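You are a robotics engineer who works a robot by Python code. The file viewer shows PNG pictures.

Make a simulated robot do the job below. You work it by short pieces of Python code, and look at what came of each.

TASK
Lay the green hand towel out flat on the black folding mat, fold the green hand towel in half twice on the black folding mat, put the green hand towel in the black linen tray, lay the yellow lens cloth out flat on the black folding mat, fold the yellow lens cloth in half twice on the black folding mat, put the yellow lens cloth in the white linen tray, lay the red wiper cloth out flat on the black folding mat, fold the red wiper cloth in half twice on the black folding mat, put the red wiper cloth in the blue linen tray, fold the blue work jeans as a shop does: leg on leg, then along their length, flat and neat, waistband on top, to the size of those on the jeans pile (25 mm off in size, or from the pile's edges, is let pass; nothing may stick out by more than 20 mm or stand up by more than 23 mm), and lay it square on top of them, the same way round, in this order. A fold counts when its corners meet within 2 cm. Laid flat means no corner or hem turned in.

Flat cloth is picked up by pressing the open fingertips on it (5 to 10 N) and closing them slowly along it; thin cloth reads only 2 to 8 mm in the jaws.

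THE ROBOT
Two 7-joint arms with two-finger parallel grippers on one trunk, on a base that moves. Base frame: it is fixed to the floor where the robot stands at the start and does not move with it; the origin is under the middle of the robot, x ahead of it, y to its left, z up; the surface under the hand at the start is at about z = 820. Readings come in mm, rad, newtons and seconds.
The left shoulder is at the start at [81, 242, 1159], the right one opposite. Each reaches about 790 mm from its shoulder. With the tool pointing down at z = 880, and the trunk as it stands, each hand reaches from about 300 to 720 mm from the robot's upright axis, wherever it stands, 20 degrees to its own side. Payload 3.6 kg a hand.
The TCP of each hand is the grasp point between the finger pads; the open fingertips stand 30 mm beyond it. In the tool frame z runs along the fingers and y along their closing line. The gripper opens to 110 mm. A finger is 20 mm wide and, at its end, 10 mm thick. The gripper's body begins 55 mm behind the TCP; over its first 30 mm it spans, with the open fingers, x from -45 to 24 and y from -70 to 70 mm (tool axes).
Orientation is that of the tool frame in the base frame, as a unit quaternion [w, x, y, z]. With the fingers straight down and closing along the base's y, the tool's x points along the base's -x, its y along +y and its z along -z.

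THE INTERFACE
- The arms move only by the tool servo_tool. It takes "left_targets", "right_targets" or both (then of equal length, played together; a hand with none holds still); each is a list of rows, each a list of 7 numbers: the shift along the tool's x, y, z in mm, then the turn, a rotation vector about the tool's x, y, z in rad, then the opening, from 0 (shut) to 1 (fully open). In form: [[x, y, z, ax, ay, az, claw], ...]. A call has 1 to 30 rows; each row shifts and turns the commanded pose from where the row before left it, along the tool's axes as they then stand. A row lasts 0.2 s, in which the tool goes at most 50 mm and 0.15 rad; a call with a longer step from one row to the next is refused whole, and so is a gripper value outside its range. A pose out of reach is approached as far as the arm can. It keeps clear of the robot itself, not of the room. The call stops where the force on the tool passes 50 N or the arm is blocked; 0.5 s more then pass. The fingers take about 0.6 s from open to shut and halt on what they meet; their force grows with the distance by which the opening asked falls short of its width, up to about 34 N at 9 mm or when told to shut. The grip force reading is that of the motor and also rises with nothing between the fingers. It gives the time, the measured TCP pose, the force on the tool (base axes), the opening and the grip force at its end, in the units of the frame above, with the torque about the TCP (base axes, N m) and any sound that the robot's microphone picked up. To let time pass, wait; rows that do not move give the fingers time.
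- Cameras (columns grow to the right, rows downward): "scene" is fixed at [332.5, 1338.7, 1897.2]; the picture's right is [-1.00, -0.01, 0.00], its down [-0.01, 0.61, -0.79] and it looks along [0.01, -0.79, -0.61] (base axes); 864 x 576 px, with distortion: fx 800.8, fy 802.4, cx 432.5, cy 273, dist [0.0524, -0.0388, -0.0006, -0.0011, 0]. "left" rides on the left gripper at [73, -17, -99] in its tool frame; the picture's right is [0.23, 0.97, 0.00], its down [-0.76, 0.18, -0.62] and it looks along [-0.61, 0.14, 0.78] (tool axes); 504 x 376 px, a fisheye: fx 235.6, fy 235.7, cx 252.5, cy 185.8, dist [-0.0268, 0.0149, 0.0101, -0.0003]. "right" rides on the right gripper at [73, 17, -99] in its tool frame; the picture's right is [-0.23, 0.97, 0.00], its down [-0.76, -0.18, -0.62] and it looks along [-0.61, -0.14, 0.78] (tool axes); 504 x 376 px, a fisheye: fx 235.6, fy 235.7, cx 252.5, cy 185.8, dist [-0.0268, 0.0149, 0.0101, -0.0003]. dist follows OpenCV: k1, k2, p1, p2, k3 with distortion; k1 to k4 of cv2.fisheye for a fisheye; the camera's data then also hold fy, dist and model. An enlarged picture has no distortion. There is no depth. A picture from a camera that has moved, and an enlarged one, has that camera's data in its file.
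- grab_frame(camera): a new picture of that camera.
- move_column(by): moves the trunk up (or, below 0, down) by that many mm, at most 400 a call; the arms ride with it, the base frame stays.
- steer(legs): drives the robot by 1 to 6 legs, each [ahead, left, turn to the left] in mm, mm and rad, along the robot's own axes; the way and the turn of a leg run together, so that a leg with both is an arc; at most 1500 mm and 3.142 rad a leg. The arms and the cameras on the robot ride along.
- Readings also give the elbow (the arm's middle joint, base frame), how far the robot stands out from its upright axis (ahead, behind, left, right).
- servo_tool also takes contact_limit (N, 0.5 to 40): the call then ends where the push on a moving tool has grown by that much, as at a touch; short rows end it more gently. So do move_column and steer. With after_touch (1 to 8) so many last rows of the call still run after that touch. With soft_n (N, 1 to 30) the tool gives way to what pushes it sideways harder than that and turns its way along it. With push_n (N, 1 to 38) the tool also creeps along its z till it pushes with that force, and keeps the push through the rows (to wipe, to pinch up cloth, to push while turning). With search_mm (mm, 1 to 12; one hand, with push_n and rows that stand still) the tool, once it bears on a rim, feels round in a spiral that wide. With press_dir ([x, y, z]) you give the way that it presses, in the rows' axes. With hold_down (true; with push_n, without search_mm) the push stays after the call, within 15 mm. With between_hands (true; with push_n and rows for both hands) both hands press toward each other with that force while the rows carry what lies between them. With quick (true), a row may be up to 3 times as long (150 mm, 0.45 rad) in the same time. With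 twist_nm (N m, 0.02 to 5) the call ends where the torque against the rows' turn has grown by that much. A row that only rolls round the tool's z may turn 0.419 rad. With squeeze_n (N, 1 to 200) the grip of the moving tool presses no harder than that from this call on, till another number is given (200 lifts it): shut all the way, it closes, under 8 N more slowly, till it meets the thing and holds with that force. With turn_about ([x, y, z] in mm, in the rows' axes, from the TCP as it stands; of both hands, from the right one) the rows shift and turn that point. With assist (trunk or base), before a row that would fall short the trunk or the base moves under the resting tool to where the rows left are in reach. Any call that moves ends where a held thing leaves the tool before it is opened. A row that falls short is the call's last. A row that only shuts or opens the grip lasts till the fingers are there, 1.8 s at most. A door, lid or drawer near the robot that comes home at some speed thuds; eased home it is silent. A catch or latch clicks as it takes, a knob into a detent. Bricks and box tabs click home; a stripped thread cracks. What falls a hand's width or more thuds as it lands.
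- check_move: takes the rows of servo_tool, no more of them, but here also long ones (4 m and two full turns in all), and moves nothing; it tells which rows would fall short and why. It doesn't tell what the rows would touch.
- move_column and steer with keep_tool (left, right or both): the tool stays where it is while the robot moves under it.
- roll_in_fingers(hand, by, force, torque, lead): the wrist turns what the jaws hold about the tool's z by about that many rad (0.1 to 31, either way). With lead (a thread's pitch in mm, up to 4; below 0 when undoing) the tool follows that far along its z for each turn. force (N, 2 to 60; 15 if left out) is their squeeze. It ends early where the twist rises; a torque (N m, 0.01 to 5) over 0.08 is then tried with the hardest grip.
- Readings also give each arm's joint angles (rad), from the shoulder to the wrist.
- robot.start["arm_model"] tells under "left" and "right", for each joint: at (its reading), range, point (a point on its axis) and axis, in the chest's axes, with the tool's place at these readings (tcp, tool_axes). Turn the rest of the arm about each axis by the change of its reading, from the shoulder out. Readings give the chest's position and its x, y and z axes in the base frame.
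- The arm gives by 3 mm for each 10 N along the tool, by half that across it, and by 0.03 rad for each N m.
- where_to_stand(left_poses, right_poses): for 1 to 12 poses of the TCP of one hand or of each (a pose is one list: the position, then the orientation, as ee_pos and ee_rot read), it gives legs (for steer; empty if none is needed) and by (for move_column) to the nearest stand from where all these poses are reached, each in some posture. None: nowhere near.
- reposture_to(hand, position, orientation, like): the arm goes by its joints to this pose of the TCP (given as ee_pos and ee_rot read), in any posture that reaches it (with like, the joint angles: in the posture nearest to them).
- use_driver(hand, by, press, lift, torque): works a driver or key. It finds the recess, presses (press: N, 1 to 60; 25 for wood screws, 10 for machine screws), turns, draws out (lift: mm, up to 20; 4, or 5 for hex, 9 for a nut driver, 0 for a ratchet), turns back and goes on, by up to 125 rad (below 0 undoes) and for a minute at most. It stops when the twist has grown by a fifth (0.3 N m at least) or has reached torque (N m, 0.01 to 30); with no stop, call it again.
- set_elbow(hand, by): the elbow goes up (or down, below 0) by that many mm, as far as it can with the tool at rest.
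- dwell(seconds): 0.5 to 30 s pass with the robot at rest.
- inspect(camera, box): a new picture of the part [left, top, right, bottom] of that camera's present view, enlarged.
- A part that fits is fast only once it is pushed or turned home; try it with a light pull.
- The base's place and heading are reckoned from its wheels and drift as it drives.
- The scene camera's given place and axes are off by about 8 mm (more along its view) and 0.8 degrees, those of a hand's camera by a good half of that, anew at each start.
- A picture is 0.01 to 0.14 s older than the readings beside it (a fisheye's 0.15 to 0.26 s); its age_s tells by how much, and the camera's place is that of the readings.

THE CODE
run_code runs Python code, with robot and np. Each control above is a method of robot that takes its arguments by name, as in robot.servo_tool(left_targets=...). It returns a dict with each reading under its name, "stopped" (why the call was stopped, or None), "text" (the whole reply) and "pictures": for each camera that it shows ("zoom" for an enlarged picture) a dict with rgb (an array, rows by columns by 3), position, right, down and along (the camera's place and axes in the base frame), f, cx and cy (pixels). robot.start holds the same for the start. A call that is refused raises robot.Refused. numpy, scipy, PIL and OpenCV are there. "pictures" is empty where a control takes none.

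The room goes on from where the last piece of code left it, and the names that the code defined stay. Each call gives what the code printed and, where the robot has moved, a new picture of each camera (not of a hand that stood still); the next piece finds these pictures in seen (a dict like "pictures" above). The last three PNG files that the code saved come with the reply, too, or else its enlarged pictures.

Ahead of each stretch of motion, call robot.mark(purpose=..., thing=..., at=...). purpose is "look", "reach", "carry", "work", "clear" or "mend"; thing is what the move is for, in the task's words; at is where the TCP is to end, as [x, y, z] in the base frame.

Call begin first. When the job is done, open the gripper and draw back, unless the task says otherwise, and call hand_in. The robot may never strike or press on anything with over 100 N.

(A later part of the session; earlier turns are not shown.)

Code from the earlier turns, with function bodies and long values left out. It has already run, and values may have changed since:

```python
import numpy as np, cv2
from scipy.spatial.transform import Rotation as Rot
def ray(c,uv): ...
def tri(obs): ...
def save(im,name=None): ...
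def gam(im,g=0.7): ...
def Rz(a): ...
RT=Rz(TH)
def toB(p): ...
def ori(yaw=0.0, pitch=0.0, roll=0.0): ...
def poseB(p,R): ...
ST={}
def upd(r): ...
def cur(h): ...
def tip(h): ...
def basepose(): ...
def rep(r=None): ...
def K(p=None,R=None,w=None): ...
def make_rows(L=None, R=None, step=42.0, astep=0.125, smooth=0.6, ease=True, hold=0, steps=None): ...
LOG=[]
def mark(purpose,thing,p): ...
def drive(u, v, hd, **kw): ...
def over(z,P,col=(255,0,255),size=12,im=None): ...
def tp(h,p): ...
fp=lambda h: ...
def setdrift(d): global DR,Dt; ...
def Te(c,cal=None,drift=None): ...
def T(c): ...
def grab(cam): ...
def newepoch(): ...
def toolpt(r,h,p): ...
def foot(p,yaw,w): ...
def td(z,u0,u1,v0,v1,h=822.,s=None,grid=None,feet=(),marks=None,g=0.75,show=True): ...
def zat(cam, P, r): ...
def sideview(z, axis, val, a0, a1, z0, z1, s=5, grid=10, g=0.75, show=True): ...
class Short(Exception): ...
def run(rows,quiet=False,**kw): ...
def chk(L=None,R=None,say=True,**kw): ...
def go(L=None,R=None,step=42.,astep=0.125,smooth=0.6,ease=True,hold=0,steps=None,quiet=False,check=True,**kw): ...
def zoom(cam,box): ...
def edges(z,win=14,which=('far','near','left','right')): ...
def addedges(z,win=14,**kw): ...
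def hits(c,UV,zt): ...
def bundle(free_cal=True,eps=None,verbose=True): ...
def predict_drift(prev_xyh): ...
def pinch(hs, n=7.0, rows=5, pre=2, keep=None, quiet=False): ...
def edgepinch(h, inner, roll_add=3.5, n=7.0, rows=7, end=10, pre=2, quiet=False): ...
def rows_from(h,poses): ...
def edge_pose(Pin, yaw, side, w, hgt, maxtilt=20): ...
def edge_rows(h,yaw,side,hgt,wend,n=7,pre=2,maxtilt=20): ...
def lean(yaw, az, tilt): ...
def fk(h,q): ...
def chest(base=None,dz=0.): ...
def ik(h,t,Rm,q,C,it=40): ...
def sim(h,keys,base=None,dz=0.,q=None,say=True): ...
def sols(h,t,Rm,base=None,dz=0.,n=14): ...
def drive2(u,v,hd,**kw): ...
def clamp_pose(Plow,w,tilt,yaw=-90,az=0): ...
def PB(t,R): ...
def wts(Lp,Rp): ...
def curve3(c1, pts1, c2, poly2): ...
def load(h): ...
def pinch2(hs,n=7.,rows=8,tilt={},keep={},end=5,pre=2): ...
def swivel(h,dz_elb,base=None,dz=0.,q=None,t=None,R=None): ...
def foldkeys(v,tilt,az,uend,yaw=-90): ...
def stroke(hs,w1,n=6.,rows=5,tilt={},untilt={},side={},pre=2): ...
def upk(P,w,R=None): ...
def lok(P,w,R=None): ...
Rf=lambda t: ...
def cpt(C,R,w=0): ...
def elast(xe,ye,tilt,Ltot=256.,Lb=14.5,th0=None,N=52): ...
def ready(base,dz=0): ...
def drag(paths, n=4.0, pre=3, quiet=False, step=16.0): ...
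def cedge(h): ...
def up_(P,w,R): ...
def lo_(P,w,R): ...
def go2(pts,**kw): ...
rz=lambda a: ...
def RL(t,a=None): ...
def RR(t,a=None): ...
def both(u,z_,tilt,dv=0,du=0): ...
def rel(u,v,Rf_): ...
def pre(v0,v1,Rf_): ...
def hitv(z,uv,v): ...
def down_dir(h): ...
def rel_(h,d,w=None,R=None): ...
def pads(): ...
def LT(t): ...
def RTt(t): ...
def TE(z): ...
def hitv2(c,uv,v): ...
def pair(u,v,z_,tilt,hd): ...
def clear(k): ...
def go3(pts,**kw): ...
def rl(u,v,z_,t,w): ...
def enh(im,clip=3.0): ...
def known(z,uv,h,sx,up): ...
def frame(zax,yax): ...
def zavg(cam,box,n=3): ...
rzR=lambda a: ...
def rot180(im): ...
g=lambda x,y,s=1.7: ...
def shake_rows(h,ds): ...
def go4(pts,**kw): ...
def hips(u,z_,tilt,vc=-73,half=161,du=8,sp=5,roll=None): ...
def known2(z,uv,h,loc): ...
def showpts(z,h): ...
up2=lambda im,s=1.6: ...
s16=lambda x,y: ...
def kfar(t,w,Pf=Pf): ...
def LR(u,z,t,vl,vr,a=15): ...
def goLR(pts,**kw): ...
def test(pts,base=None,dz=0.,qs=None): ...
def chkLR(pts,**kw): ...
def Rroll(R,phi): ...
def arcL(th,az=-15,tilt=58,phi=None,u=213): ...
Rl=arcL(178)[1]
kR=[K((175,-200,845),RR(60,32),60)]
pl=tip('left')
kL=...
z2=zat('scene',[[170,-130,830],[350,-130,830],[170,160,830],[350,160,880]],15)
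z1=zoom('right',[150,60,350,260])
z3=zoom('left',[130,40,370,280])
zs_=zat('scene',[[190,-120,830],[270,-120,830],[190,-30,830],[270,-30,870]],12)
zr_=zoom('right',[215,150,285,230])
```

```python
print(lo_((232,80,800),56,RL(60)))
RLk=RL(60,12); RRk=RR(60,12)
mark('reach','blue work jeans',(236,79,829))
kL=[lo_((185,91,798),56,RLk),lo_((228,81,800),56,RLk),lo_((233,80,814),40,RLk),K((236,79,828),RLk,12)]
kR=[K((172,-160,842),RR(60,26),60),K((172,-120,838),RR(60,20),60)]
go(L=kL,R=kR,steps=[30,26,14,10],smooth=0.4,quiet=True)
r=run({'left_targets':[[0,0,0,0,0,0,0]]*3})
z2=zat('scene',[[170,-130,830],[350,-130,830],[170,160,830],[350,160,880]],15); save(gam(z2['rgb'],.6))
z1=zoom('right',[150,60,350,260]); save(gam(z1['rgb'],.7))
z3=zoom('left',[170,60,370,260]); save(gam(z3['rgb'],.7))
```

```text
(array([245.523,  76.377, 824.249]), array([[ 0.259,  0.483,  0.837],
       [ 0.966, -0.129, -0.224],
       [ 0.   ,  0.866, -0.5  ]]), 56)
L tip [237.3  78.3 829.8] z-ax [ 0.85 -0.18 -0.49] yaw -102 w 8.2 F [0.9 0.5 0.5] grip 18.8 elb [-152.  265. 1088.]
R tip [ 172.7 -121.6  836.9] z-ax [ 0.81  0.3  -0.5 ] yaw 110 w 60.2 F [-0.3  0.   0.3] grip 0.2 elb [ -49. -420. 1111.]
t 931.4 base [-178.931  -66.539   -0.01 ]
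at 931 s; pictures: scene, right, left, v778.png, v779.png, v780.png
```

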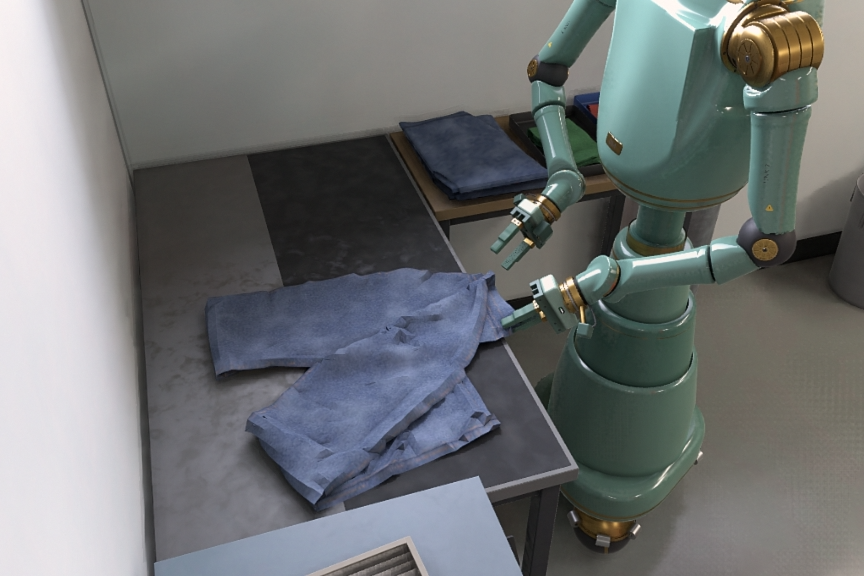

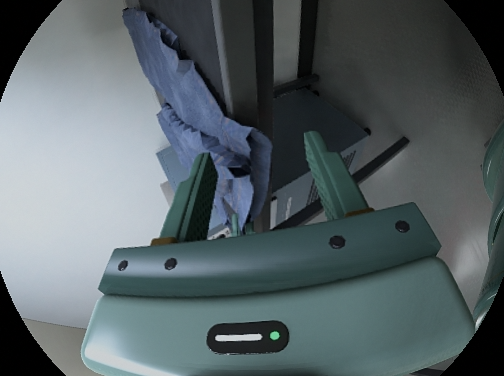

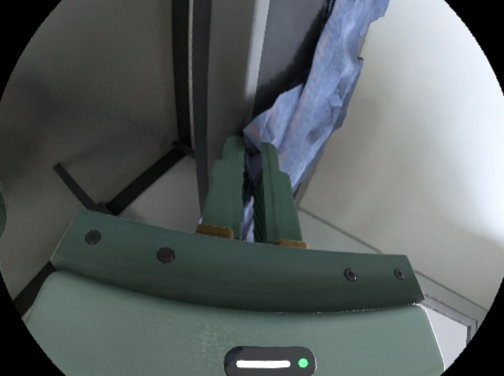

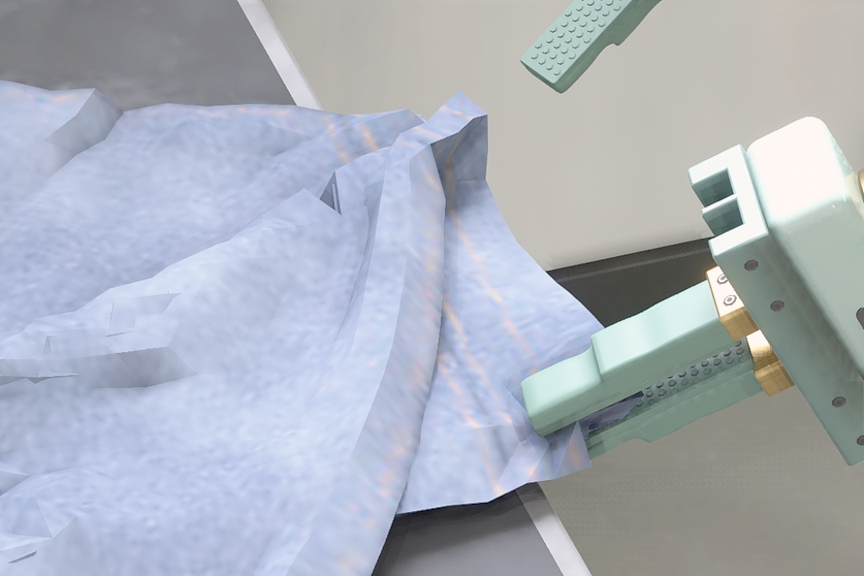

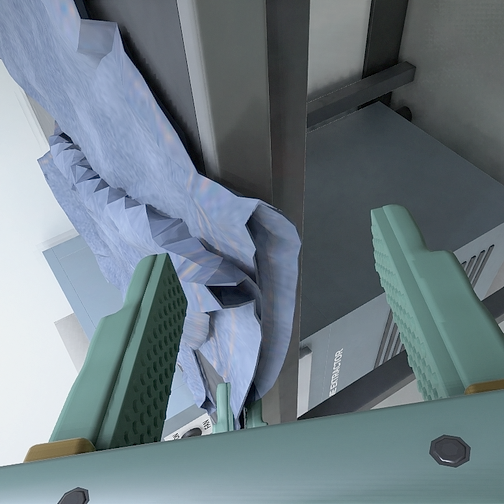

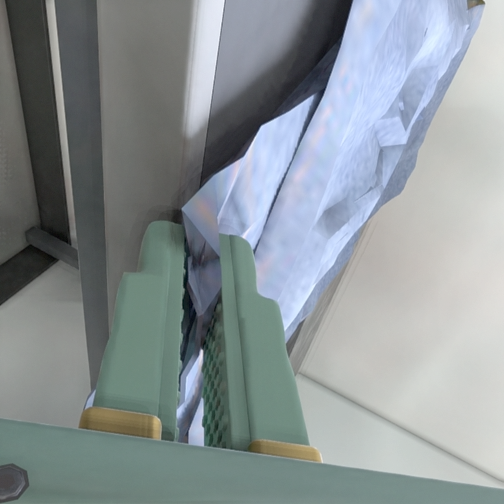

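```python
RRs=RR(68,18)
kR=[up_((192,-60,850),50,RRs),up_((205,-28,842),48,RRs),up_((224,-27,835),46,RRs),up_((226,-55,834),46,RRs),up_((228,-80,834),46,RRs)]
mark('reach','blue work jeans',(228,-80,828))
go(R=kR,steps=[30,22,16,14,14],smooth=0.4,hold=1)
pads()
z2=zat('scene',[[190,-120,830],[290,-120,830],[190,30,830],[290,30,880]],15); save(gam(z2['rgb'],.6))
z1=zoom('right',[150,60,350,260]); save(gam(z1['rgb'],.7))
```

```text
L tip [236.9  78.3 829.8] z-ax [ 0.85 -0.18 -0.49] yaw -102 w 8.2 F [ 0.8 -0.1  1.4] grip 18.4 elb [-152.  263. 1084.]
R tip [218.4 -82.  813.9] z-ax [ 0.88  0.28 -0.37] yaw 108 w 46.2 F [-0.4  0.  -0.2] grip 0.2 elb [ -41. -343. 1094.]
t 933.8 base [-178.931  -66.539   -0.01 ]
left lo [234.9  78.7 826.2] up [238.8  77.9 833.4]
right lo [210.2 -84.7 792.4] up [226.6 -79.3 835.3]
at 934 s; pictures: scene, right, v781.png, v782.png
```

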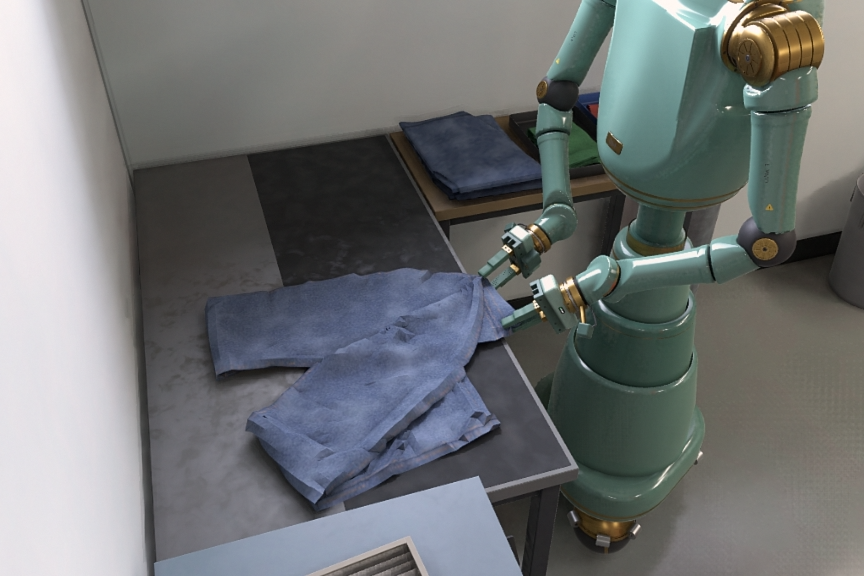

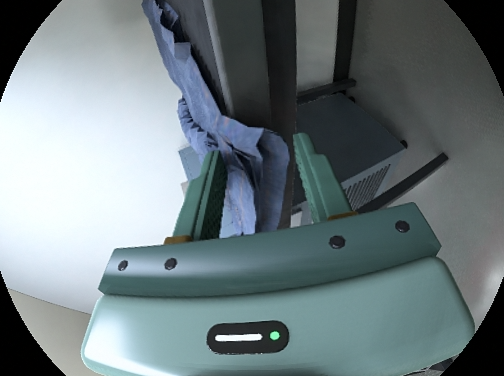

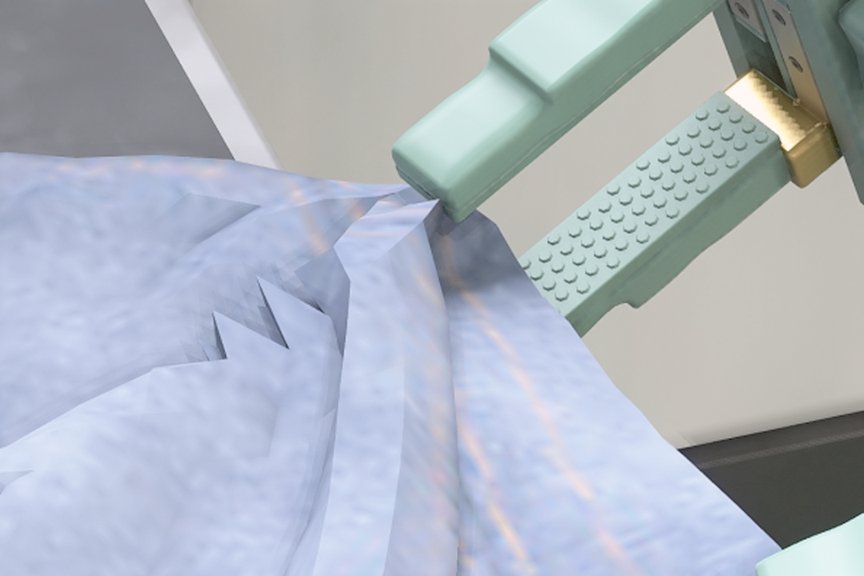

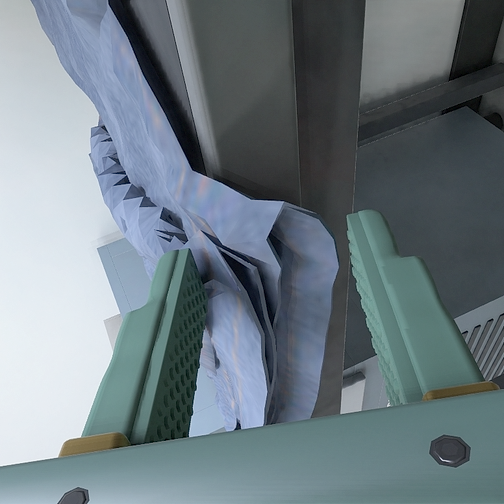

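```python
zr_=zoom('right',[205,115,295,205]); save(enh(gam(zr_['rgb'],.7),2))
def hitu(z,uv,u):
    c_=T(z); d=ray(c_,uv); return c_['position']+d*(u-c_['position'][0])/d[0]
print(T(z1)['position'])
for nm,uv in (('Lc',(218,247)),('Rc',(285,203)),('Rc2',(325,218)),('Rc up',(268,238)),('pad',(188,250))):
    print(nm,[hitu(z1,uv,u).round(0) for u in (204,210,216,222)])
zl_=zoom('left',[215,150,295,245]); save(enh(gam(zl_['rgb'],.7),2))
```

```text
[ 121.776 -195.354  853.039]
Lc [array([ 204., -113.,  835.]), array([ 210., -107.,  834.]), array([ 216., -101.,  832.]), array([222., -95., 831.])]
Rc [array([ 204., -118.,  817.]), array([ 210., -112.,  814.]), array([ 216., -106.,  812.]), array([ 222., -101.,  809.])]
Rc2 [array([ 204., -108.,  806.]), array([ 210., -102.,  803.]), array([216., -95., 799.]), array([222., -89., 796.])]
Rc up [array([ 204., -109.,  822.]), array([ 210., -103.,  820.]), array([216., -96., 818.]), array([222., -90., 815.])]
pad [array([ 204., -115.,  842.]), array([ 210., -110.,  841.]), array([ 216., -104.,  840.]), array([222., -98., 840.])]
at 934 s; pictures: v783.png, v784.png
```

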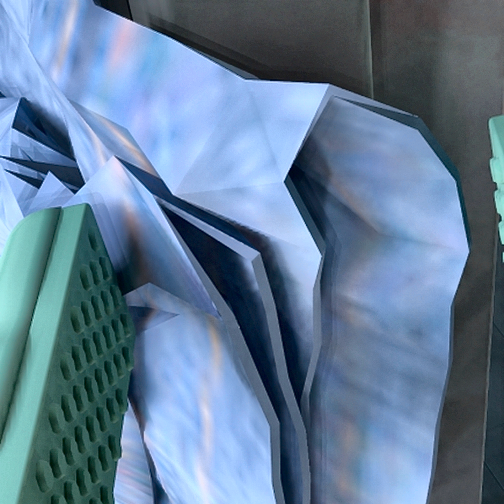

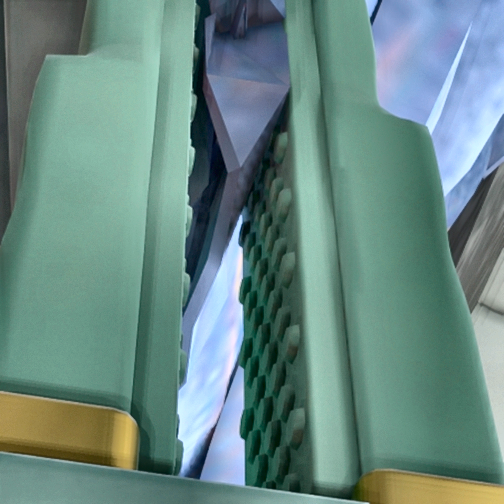

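```python
mark('reach','blue work jeans',(235,-82,829))
go(R=[up_((231,-81,835),32,RR(66,15)),K((234,-82,828),RR(62,12),14)],steps=[12,10],smooth=0.3,quiet=True)
r=run({'right_targets':[[0,0,0,0,0,0,0]]*3,'left_targets':[[0,0,0,0,0,0,0]]*3})
z2=zat('scene',[[190,-120,830],[290,-120,830],[190,110,830],[290,110,880]],15); save(gam(z2['rgb'],.6))
z1=zoom('right',[200,100,320,220]); save(enh(gam(z1['rgb'],.7),2))
```

```text
L tip [236.9  78.3 829.8] z-ax [ 0.85 -0.18 -0.49] yaw -102 w 8.2 F [ 2.2 -0.3  0.9] grip 18.6 elb [-152.  263. 1084.]
R tip [234.6 -82.2 827.8] z-ax [ 0.86  0.19 -0.47] yaw 102 w 6.6 F [-2.1  0.1  1.2] grip 7.6 elb [ -34. -345. 1096.]
t 940.5 base [-178.931  -66.539   -0.01 ]
at 941 s; pictures: scene, right, v785.png, v786.png
```

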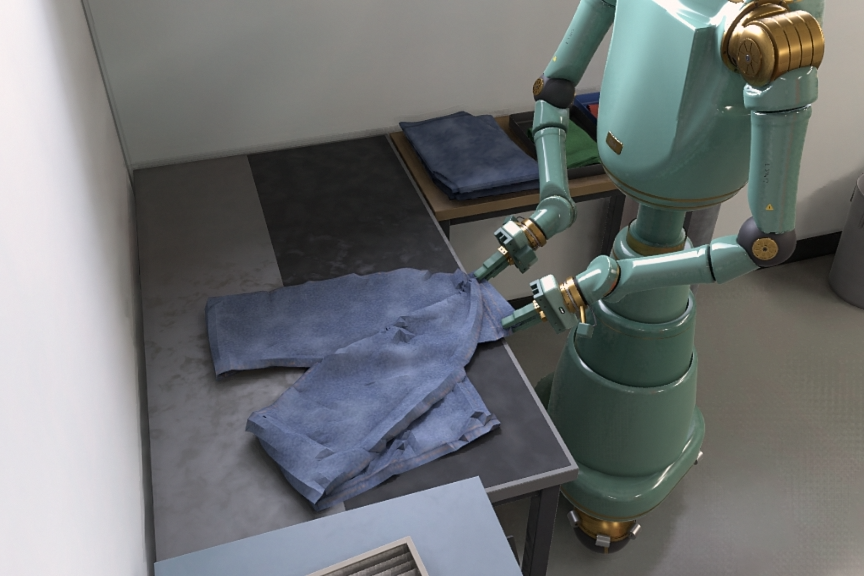

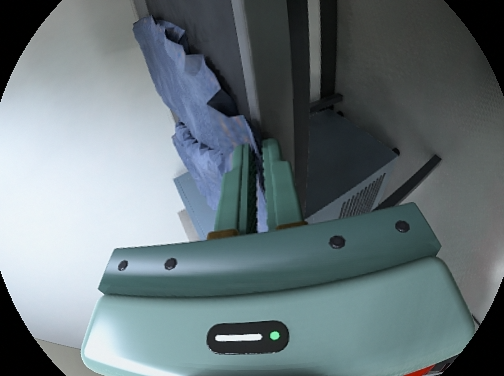

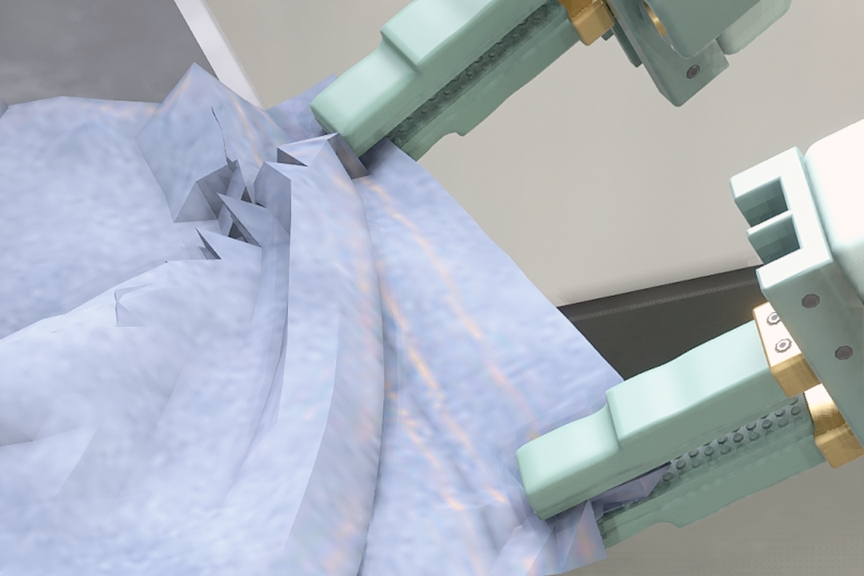

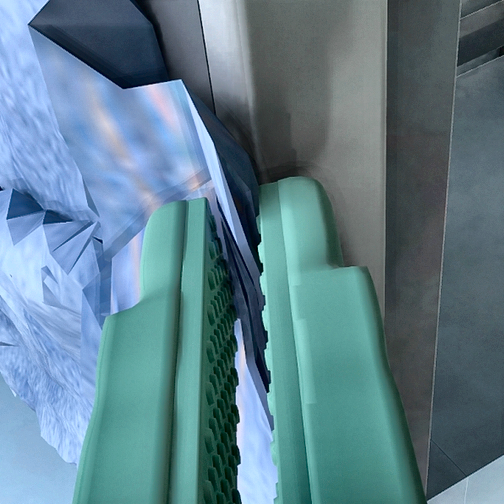

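```python
z2=zat('scene',[tip('right')+[-12,0,0]],32); save(enh(gam(z2['rgb'],.7),2))
z1=zoom('right',[232,135,292,235]); save(enh(gam(z1['rgb'],.7),2))
z3=zoom('left',[225,170,285,245]); save(enh(gam(z3['rgb'],.7),2))
print(LOG[-1])
```

```text
time_s: 940.5
left_ee_pos: [170.8, 116.5, 844.6]
left_ee_rot: [0.329, 0.564, 0.655, 0.381]
left_contact_force: [2.2, 0.4, 0.9]
left_mean force: [1.39, -0.06, 0.56]
left_torque: [0.03, -0.03, -0.04]
left_width: 8.2
left_finger_force: 18.6
left_joint angles: [-0.079, 0.347, -0.677, 1.426, -0.942, -0.45, 0.023]
left_elbow: [-232.2, 156.5, 1083.8]
right_ee_pos: [228.8, -45.0, 841.9]
right_ee_rot: [-0.452, 0.752, -0.41, 0.247]
right_contact_force: [-2.0, -0.6, 1.2]
right_mean force: [-0.73, -0.25, 0.47]
right_torque: [0.0, 0.0, 0.04]
right_width: 6.6
right_finger_force: 7.6
right_joint angles: [0.414, 0.204, -1.546, 1.189, -0.572, -1.091, 0.614]
right_elbow: [92.1, -371.4, 1096.4]
left joints allow a turn about the tool's z of: [4.363, -3.665]
right joints allow a turn about the tool's z of: [2.967, -4.363]
trunk travel left (down, up): [-500.0, 263.0]
robot x, y, heading: [-141.5, -161.7, 0.35]
stands out: [422.0, 295.0, 407.0, 342.0]
chest position: [-129.7, -158.4, 1387.5]
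chest axes: [[0.9395, 0.3415, -0.0278], [-0.3416, 0.9398, 0.0], [0.0261, 0.0095, 0.9996]]
at 941 s; pictures: v787.png, v788.png, v789.png
```

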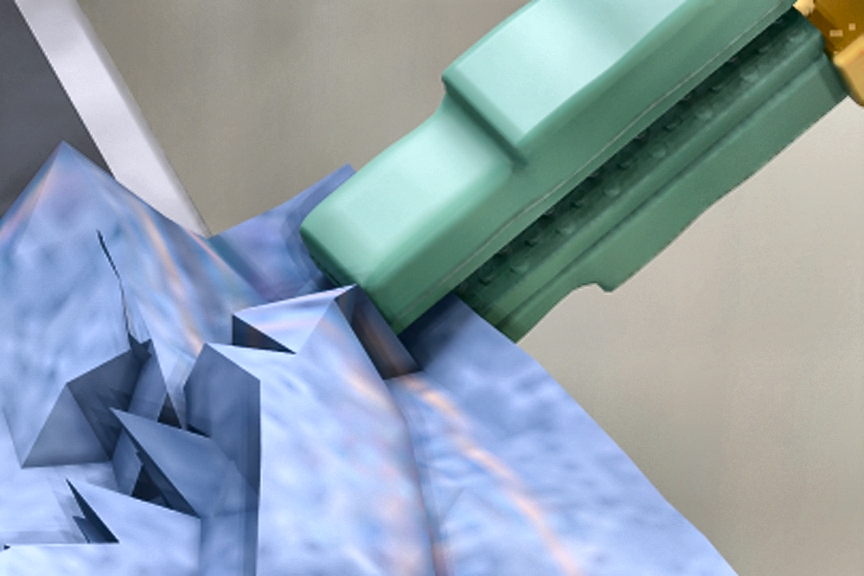

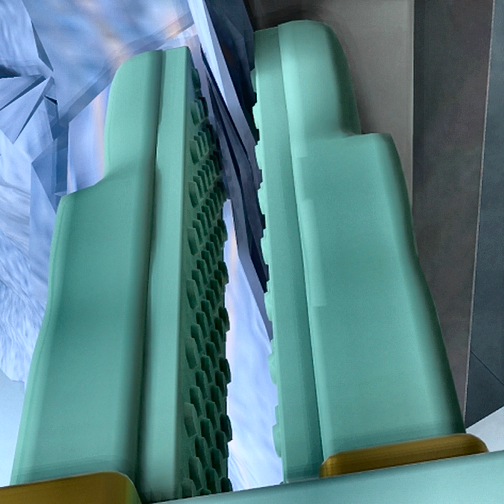

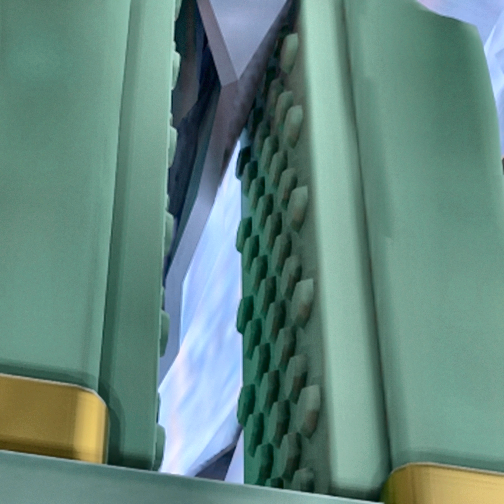

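```python
r=run({'right_targets':[[0,0,0,0,0,0,0]]*2,'left_targets':[[0,0,0,0,0,0,0]]*2},squeeze_n=200)
```

```text
L tip [236.9  78.3 829.8] z-ax [ 0.85 -0.18 -0.49] yaw -102 w 8.2 F [1.2 0.2 1.3] grip 18.7 elb [-152.  263. 1084.]
R tip [234.6 -82.2 827.8] z-ax [ 0.86  0.19 -0.47] yaw 102 w 6.6 F [-0.6  0.3  0.5] grip 6.9 elb [ -34. -345. 1096.]
t 941.0 base [-178.931  -66.539   -0.01 ]
at 941 s; pictures: scene
```

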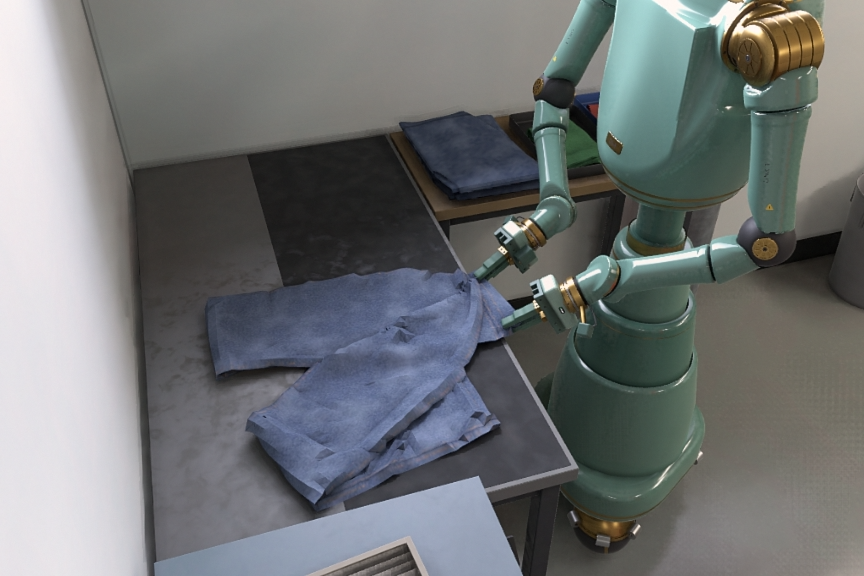

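```python
r=run({'right_targets':[[0,0,0,0,0,0,7.5/110],[0,0,0,0,0,0,0],[0,0,0,0,0,0,0]],'left_targets':[[0,0,0,0,0,0,9/110],[0,0,0,0,0,0,0],[0,0,0,0,0,0,0]]})
z2=zat('scene',[tip('right')+[-12,0,0]],32); save(enh(gam(z2['rgb'],.7),2))
```

```text
L tip [236.7  78.4 830.3] z-ax [ 0.85 -0.18 -0.5 ] yaw -102 w 7.7 F [ 1.4 -1.3  0.1] grip 18.6 elb [-153.  265. 1087.]
R tip [234.6 -82.2 828.2] z-ax [ 0.86  0.19 -0.47] yaw 102 w 6.2 F [-0.7  0.7  1. ] grip 14.7 elb [ -34. -345. 1096.]
t 946.6 base [-178.931  -66.539   -0.01 ]
at 947 s; pictures: scene, v790.png
```

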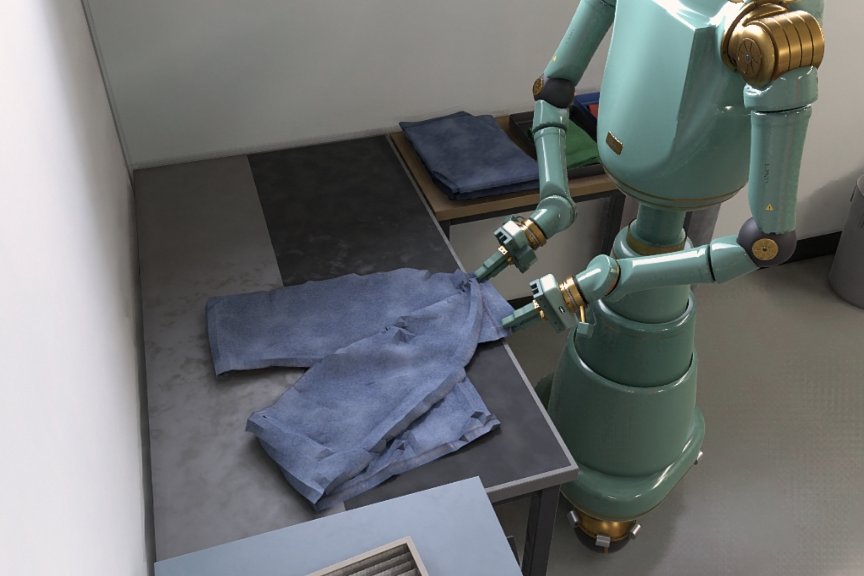

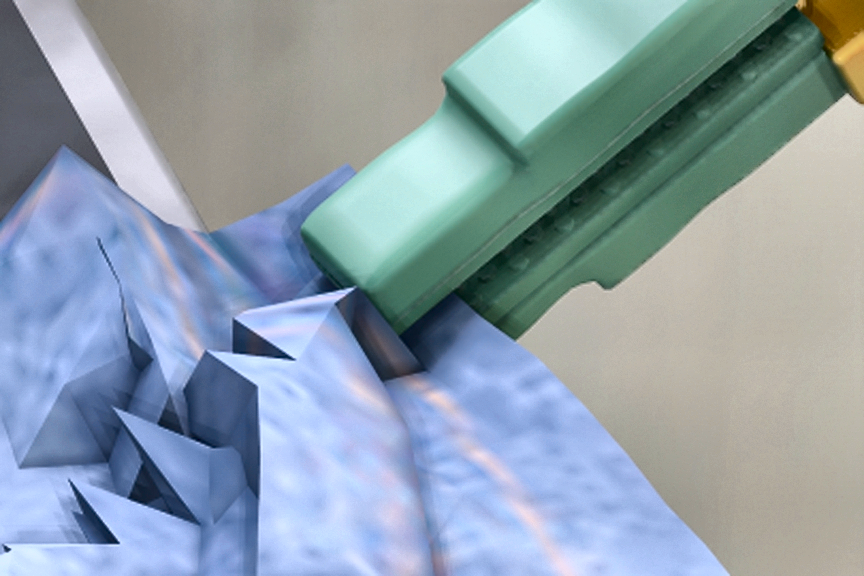

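```python
RL0=RL(60,12); RR0=RR(61,12)
def Rv(a): return Rot.from_rotvec([0,np.radians(a),0]).as_matrix()   # + turns forward-pointing fingers downward
def Ru(a): return Rot.from_rotvec([np.radians(a),0,0]).as_matrix()   # + lifts the left side
print((Rv(60)@RL0)[:,2])
HD=80.5
def FK(u,v,z,t,rho=0.,yaw=0.,hd=None):
    # both hands on the folded waistband; rho: hip side raised (deg), about the sheet's normal
    hd=HD if hd is None else hd
    Q=Rz(np.radians(yaw))@Ru(-rho); C=np.array([u,v,z],float)
    return K(C+Q@[0,hd,0],Q@Rv(60-t)@RL0),K(C+Q@[0,-hd,0],Q@Rv(60-t)@RR0)
def goF(pts,**kw):
    ks=[FK(*p) for p in pts]; return go(L=[k[0] for k in ks],R=[k[1] for k in ks],**kw)
def chkF(pts,**kw):
    ks=[FK(*p) for p in pts]; return chk(L=[k[0] for k in ks],R=[k[1] for k in ks],**kw)
print(FK(300,0,1000,50,8)[0][0],FK(300,0,1000,50,8)[1][0])
pts=[(240,-2,880,55,0),(290,0,1020,48,3),(360,0,1200,50,6),(400,0,1380,60,8)]
mark('work','blue work jeans',(400,80,1370))
goF(pts,steps=[22,34,38,38],hold=2)
z2=zoom('scene',[180,40,620,520]); save(gam(z2['rgb'],.55))
```

```text
[-0.009 -0.18  -0.984]
[300.     79.717 988.797] [ 300.     -79.717 1011.203]
L tip [ 399.9   82.  1367.3] z-ax [ 0.84 -0.25 -0.47] yaw -88 w 7.7 F [-1.2 -2.3 -3.3] grip 18.8 elb [ 109.  306. 1260.]
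R tip [ 401.9  -79.5 1388.7] z-ax [ 0.85  0.1  -0.51] yaw 114 w 6.3 F [ 0.4  2.8 -2. ] grip 14.8 elb [ 151. -299. 1302.]
t 950.9 base [-178.931  -66.539   -0.01 ]
at 951 s; pictures: scene, right, left, v791.png
```

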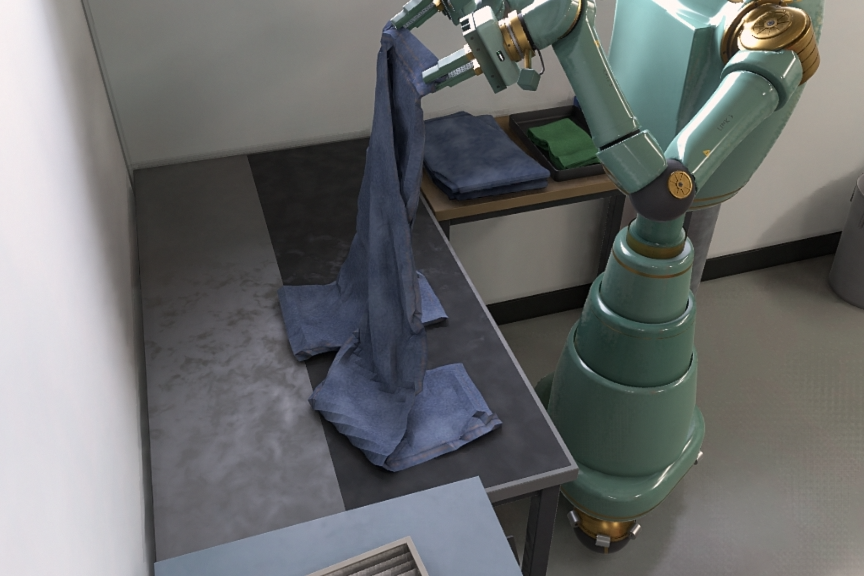

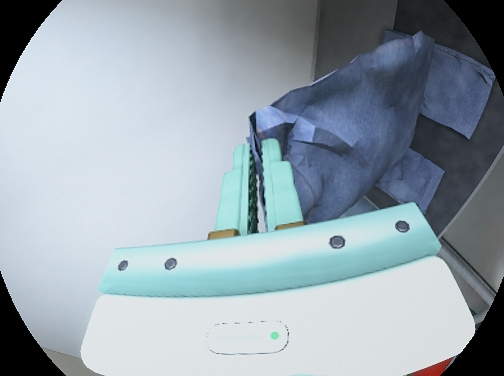

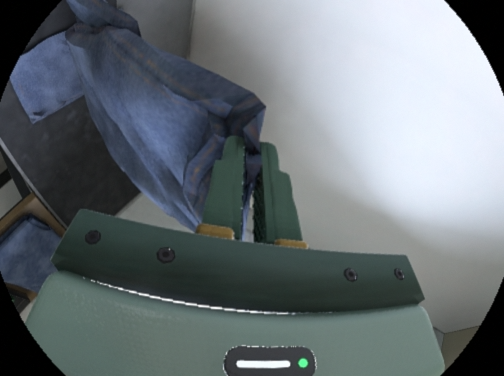

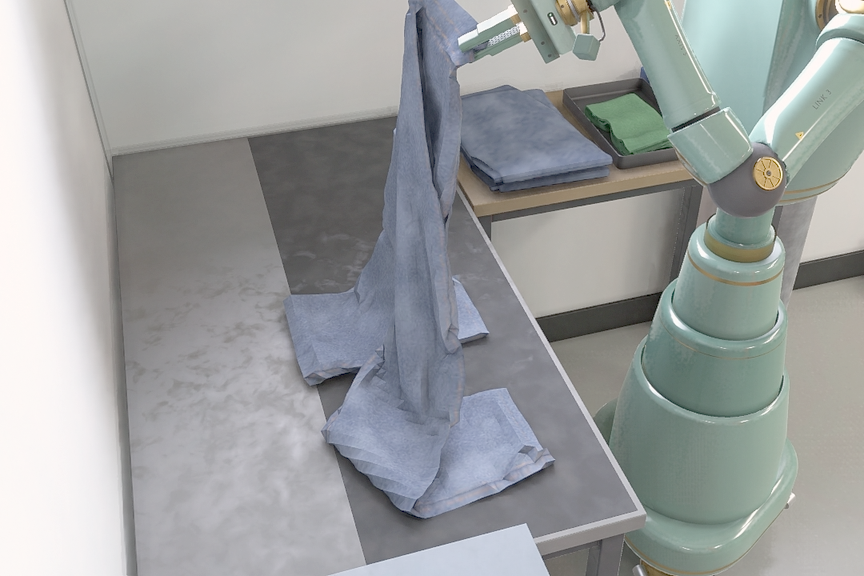

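```python
mark('work','blue work jeans',(420,80,1920))
r=upd(robot.move_column(by=255)); rep(r)
goF([(420,0,1930,78,8)],step=36,hold=3)
r=upd(robot.dwell(seconds=1.5)); print(RT.T@np.array(ST['left_mean force']),RT.T@np.array(ST['right_mean force']))
z2=zoom('scene',[200,0,620,380]); save(gam(z2['rgb'],.55))
z3=zoom('left',[0,0,280,260]); save(gam(z3['rgb'],.8))
z1=zoom('right',[230,0,504,260]); save(gam(z1['rgb'],.9))
```

```text
L tip [ 400.2   81.3 1621. ] z-ax [ 0.85 -0.25 -0.47] yaw -88 w 7.7 F [ 0.2 -0.8 -1.6] grip 18.8 elb [  91.  349. 1567.]
R tip [ 402.9  -80.1 1642.7] z-ax [ 0.85  0.1  -0.52] yaw 114 w 6.4 F [-0.5  2.  -3.3] grip 15.4 elb [ 141. -296. 1555.]
t 955.5 base [-178.931  -66.539   -0.01 ]
L tip [ 420.5   80.5 1919.4] z-ax [ 0.96 -0.21 -0.19] yaw -80 w 7.7 F [-0.3 -1.1 -2.5] grip 18.6 elb [ 126.  277. 1729.]
R tip [ 415.3  -79.9 1942.1] z-ax [ 0.96  0.16 -0.22] yaw 143 w 6.7 F [-0.1  0.3 -3.8] grip 16.0 elb [ 130. -269. 1759.]
t 959.1 base [-178.931  -66.539   -0.01 ]
[ 0.121 -0.453 -1.9  ] [-0.065  0.275 -4.41 ]
at 962 s; pictures: scene, right, left, v792.png, v793.png, v794.png
```

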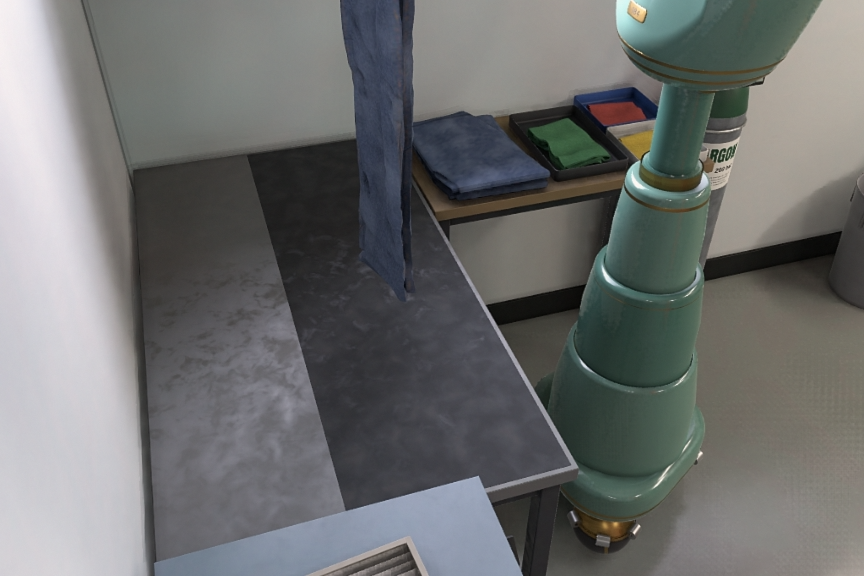

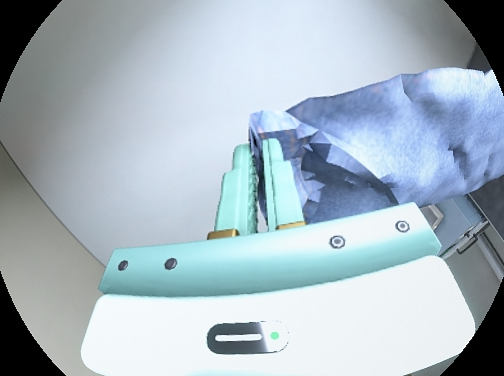

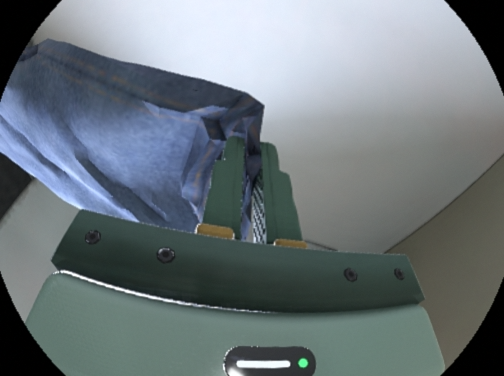

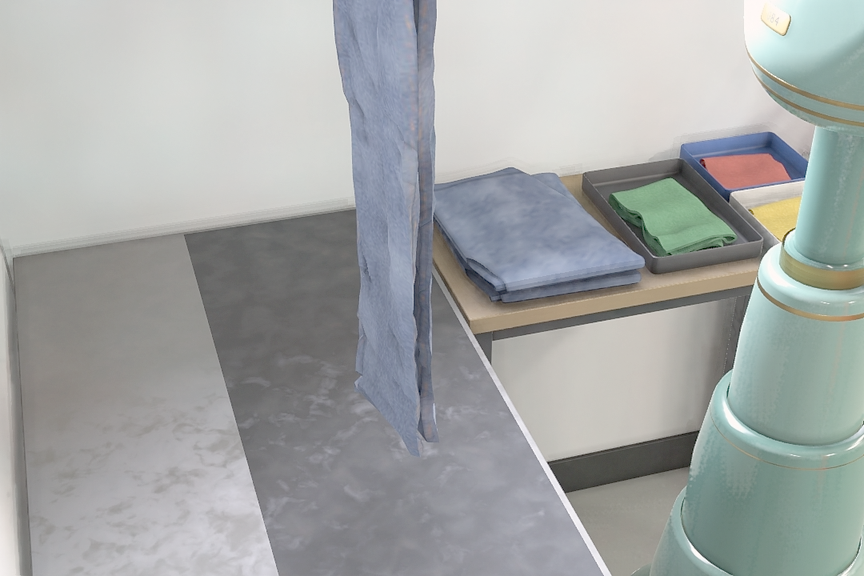

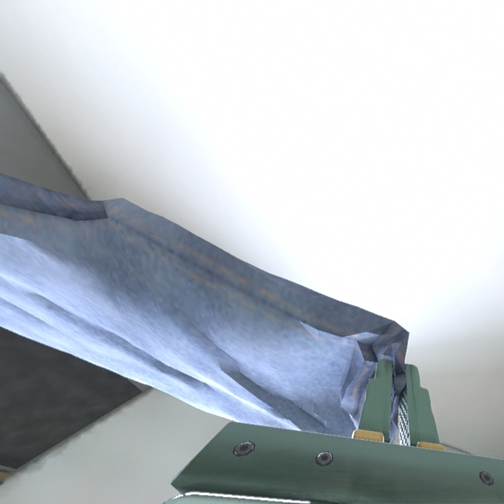

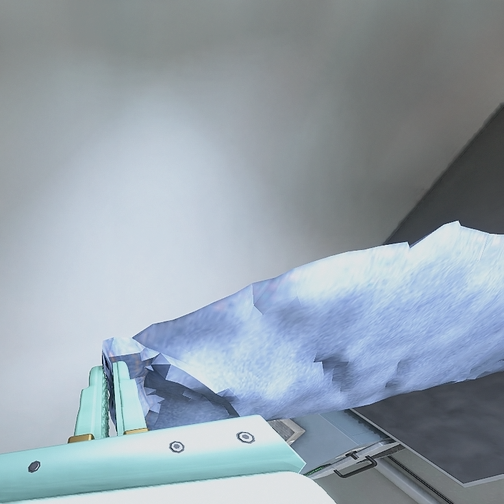

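```python
z2=zoom('scene',[335,200,445,315]); save(enh(gam(z2['rgb'],.6),2))
z4=zoom('scene',[290,0,470,320]); sideview(z4,'u',430,-300,200,830,1450,s=1.3,grid=50,g=.6)
z5=zoom('scene',[320,0,440,160]); save(enh(gam(z5['rgb'],.6),2))
```

```text
at 967 s; pictures: v795.png, v796.png, v797.png
```

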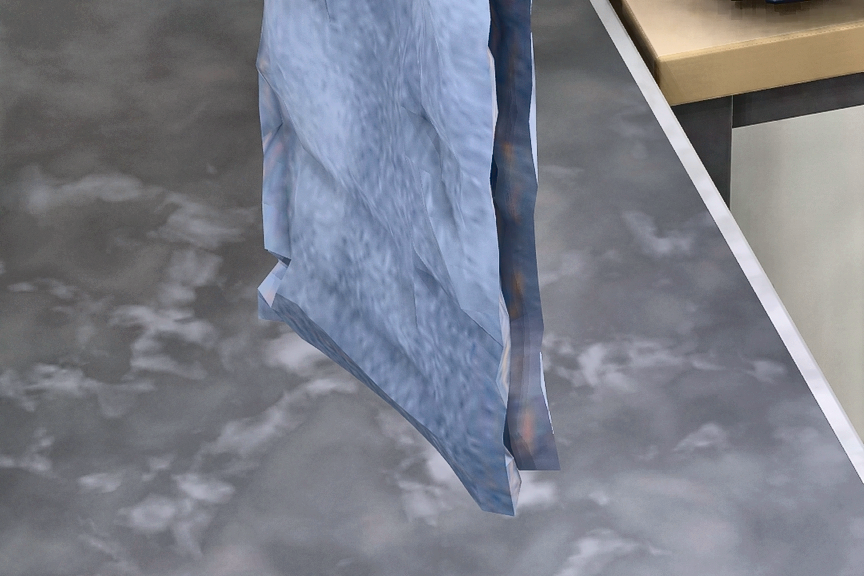

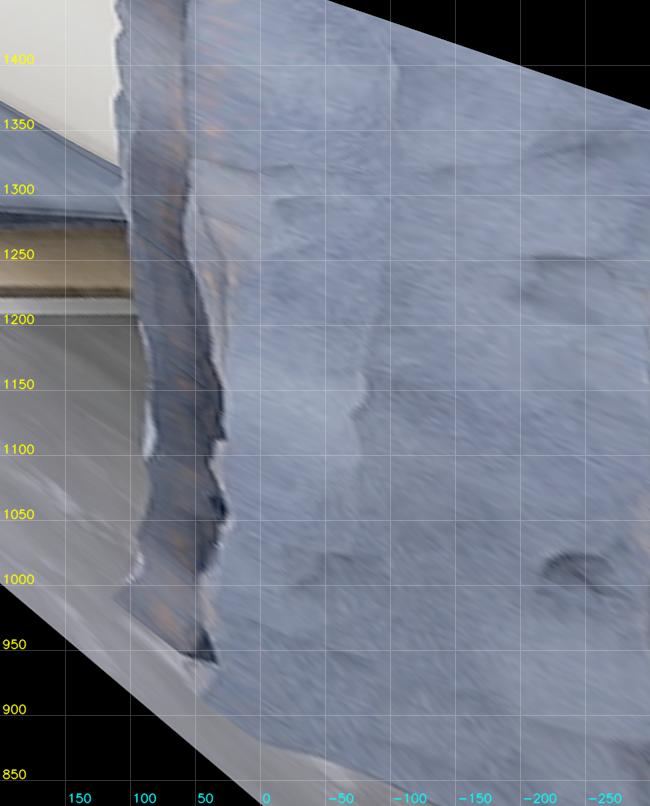

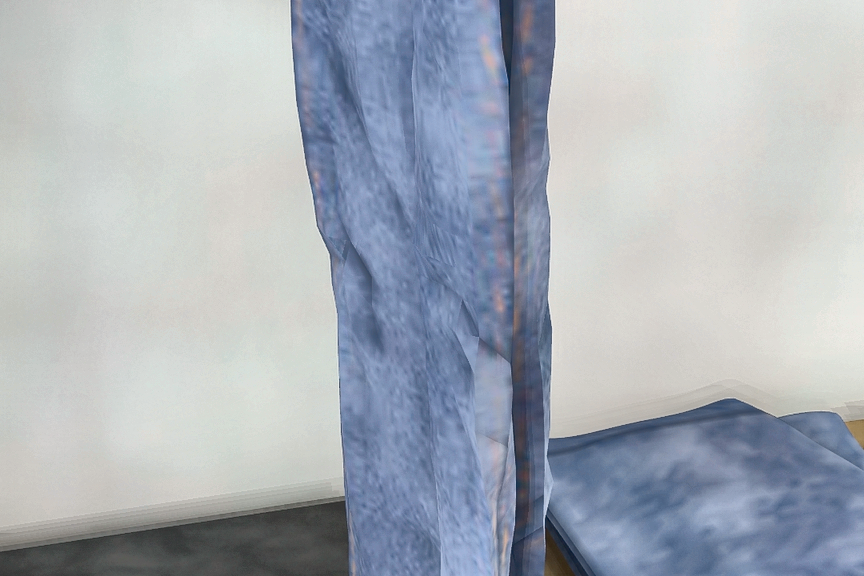

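```python
for uv in [(515,515),(557,468),(260,318)]:
    print([hitu(z2,uv,u).round(0) for u in (410,420,430,440,460,480)])
chkF([(300,0,1925,62,8),(175,0,1900,40,8),(172,0,1785,32,8),(260,0,1785,45,8),(390,0,1780,62,8)],steps=[30,26,24,24,24])
```

```text
[array([410., -14., 859.]), array([420.,  21., 891.]), array([430.,  56., 922.]), array([440.,  92., 953.]), array([ 460.,  162., 1016.]), array([ 480.,  233., 1078.])]
[array([410.,  44., 930.]), array([420.,  78., 959.]), array([430., 111., 988.]), array([ 440.,  145., 1018.]), array([ 460.,  212., 1076.]), array([ 480.,  279., 1134.])]
[array([ 410., -500.,  601.]), array([ 420., -450.,  640.]), array([ 430., -400.,  679.]), array([ 440., -350.,  718.]), array([ 460., -250.,  796.]), array([ 480., -150.,  874.])]
24 rows; every row is in reach
at 967 s; pictures: scene
```

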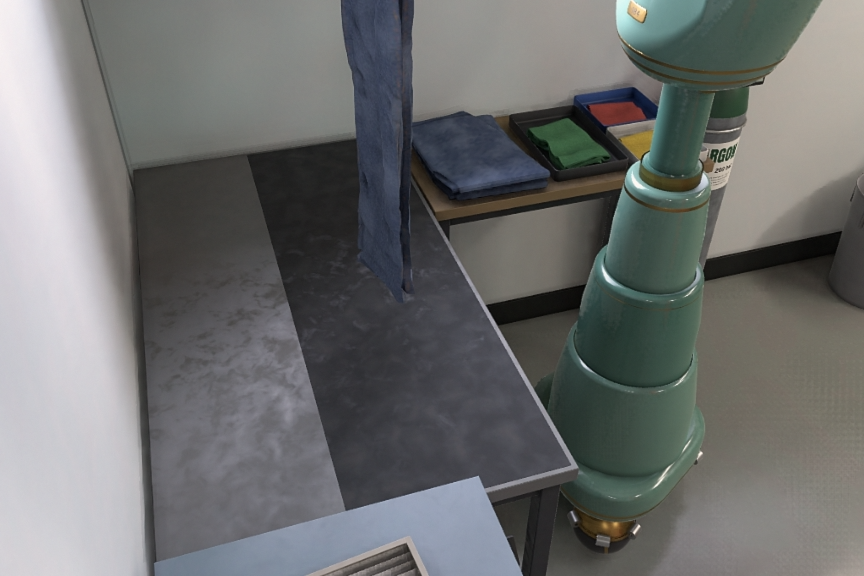

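```python
zA=z2; tA=(tip('left')+tip('right'))/2
mark('work','blue work jeans',(168,80,1775))
goF([(300,0,1925,62,8),(168,0,1900,40,8),(166,0,1786,32,8)],steps=[26,20,22],smooth=0.9,hold=3)
r=upd(robot.dwell(seconds=1.0))
z2=zoom('scene',[470,250,600,400]); save(enh(gam(z2['rgb'],.6),2))
z4=zoom('scene',[400,0,740,460]); sideview(z4,'u',178,-300,200,680,1380,s=1.15,grid=50,g=.6)
```

```text
L tip [ 164.3   78.4 1774.2] z-ax [ 0.52 -0.29 -0.8 ] yaw -92 w 7.8 F [-0.3  0.5 -1.7] grip 18.3 elb [  39.  378. 1783.]
R tip [ 168.4  -79.7 1794.9] z-ax [ 0.53  0.06 -0.84] yaw 102 w 6.1 F [-0.1  0.8 -3.8] grip 14.7 elb [  49. -363. 1868.]
t 971.1 base [-178.931  -66.539   -0.01 ]
at 973 s; pictures: scene, right, left, v798.png, v799.png
```

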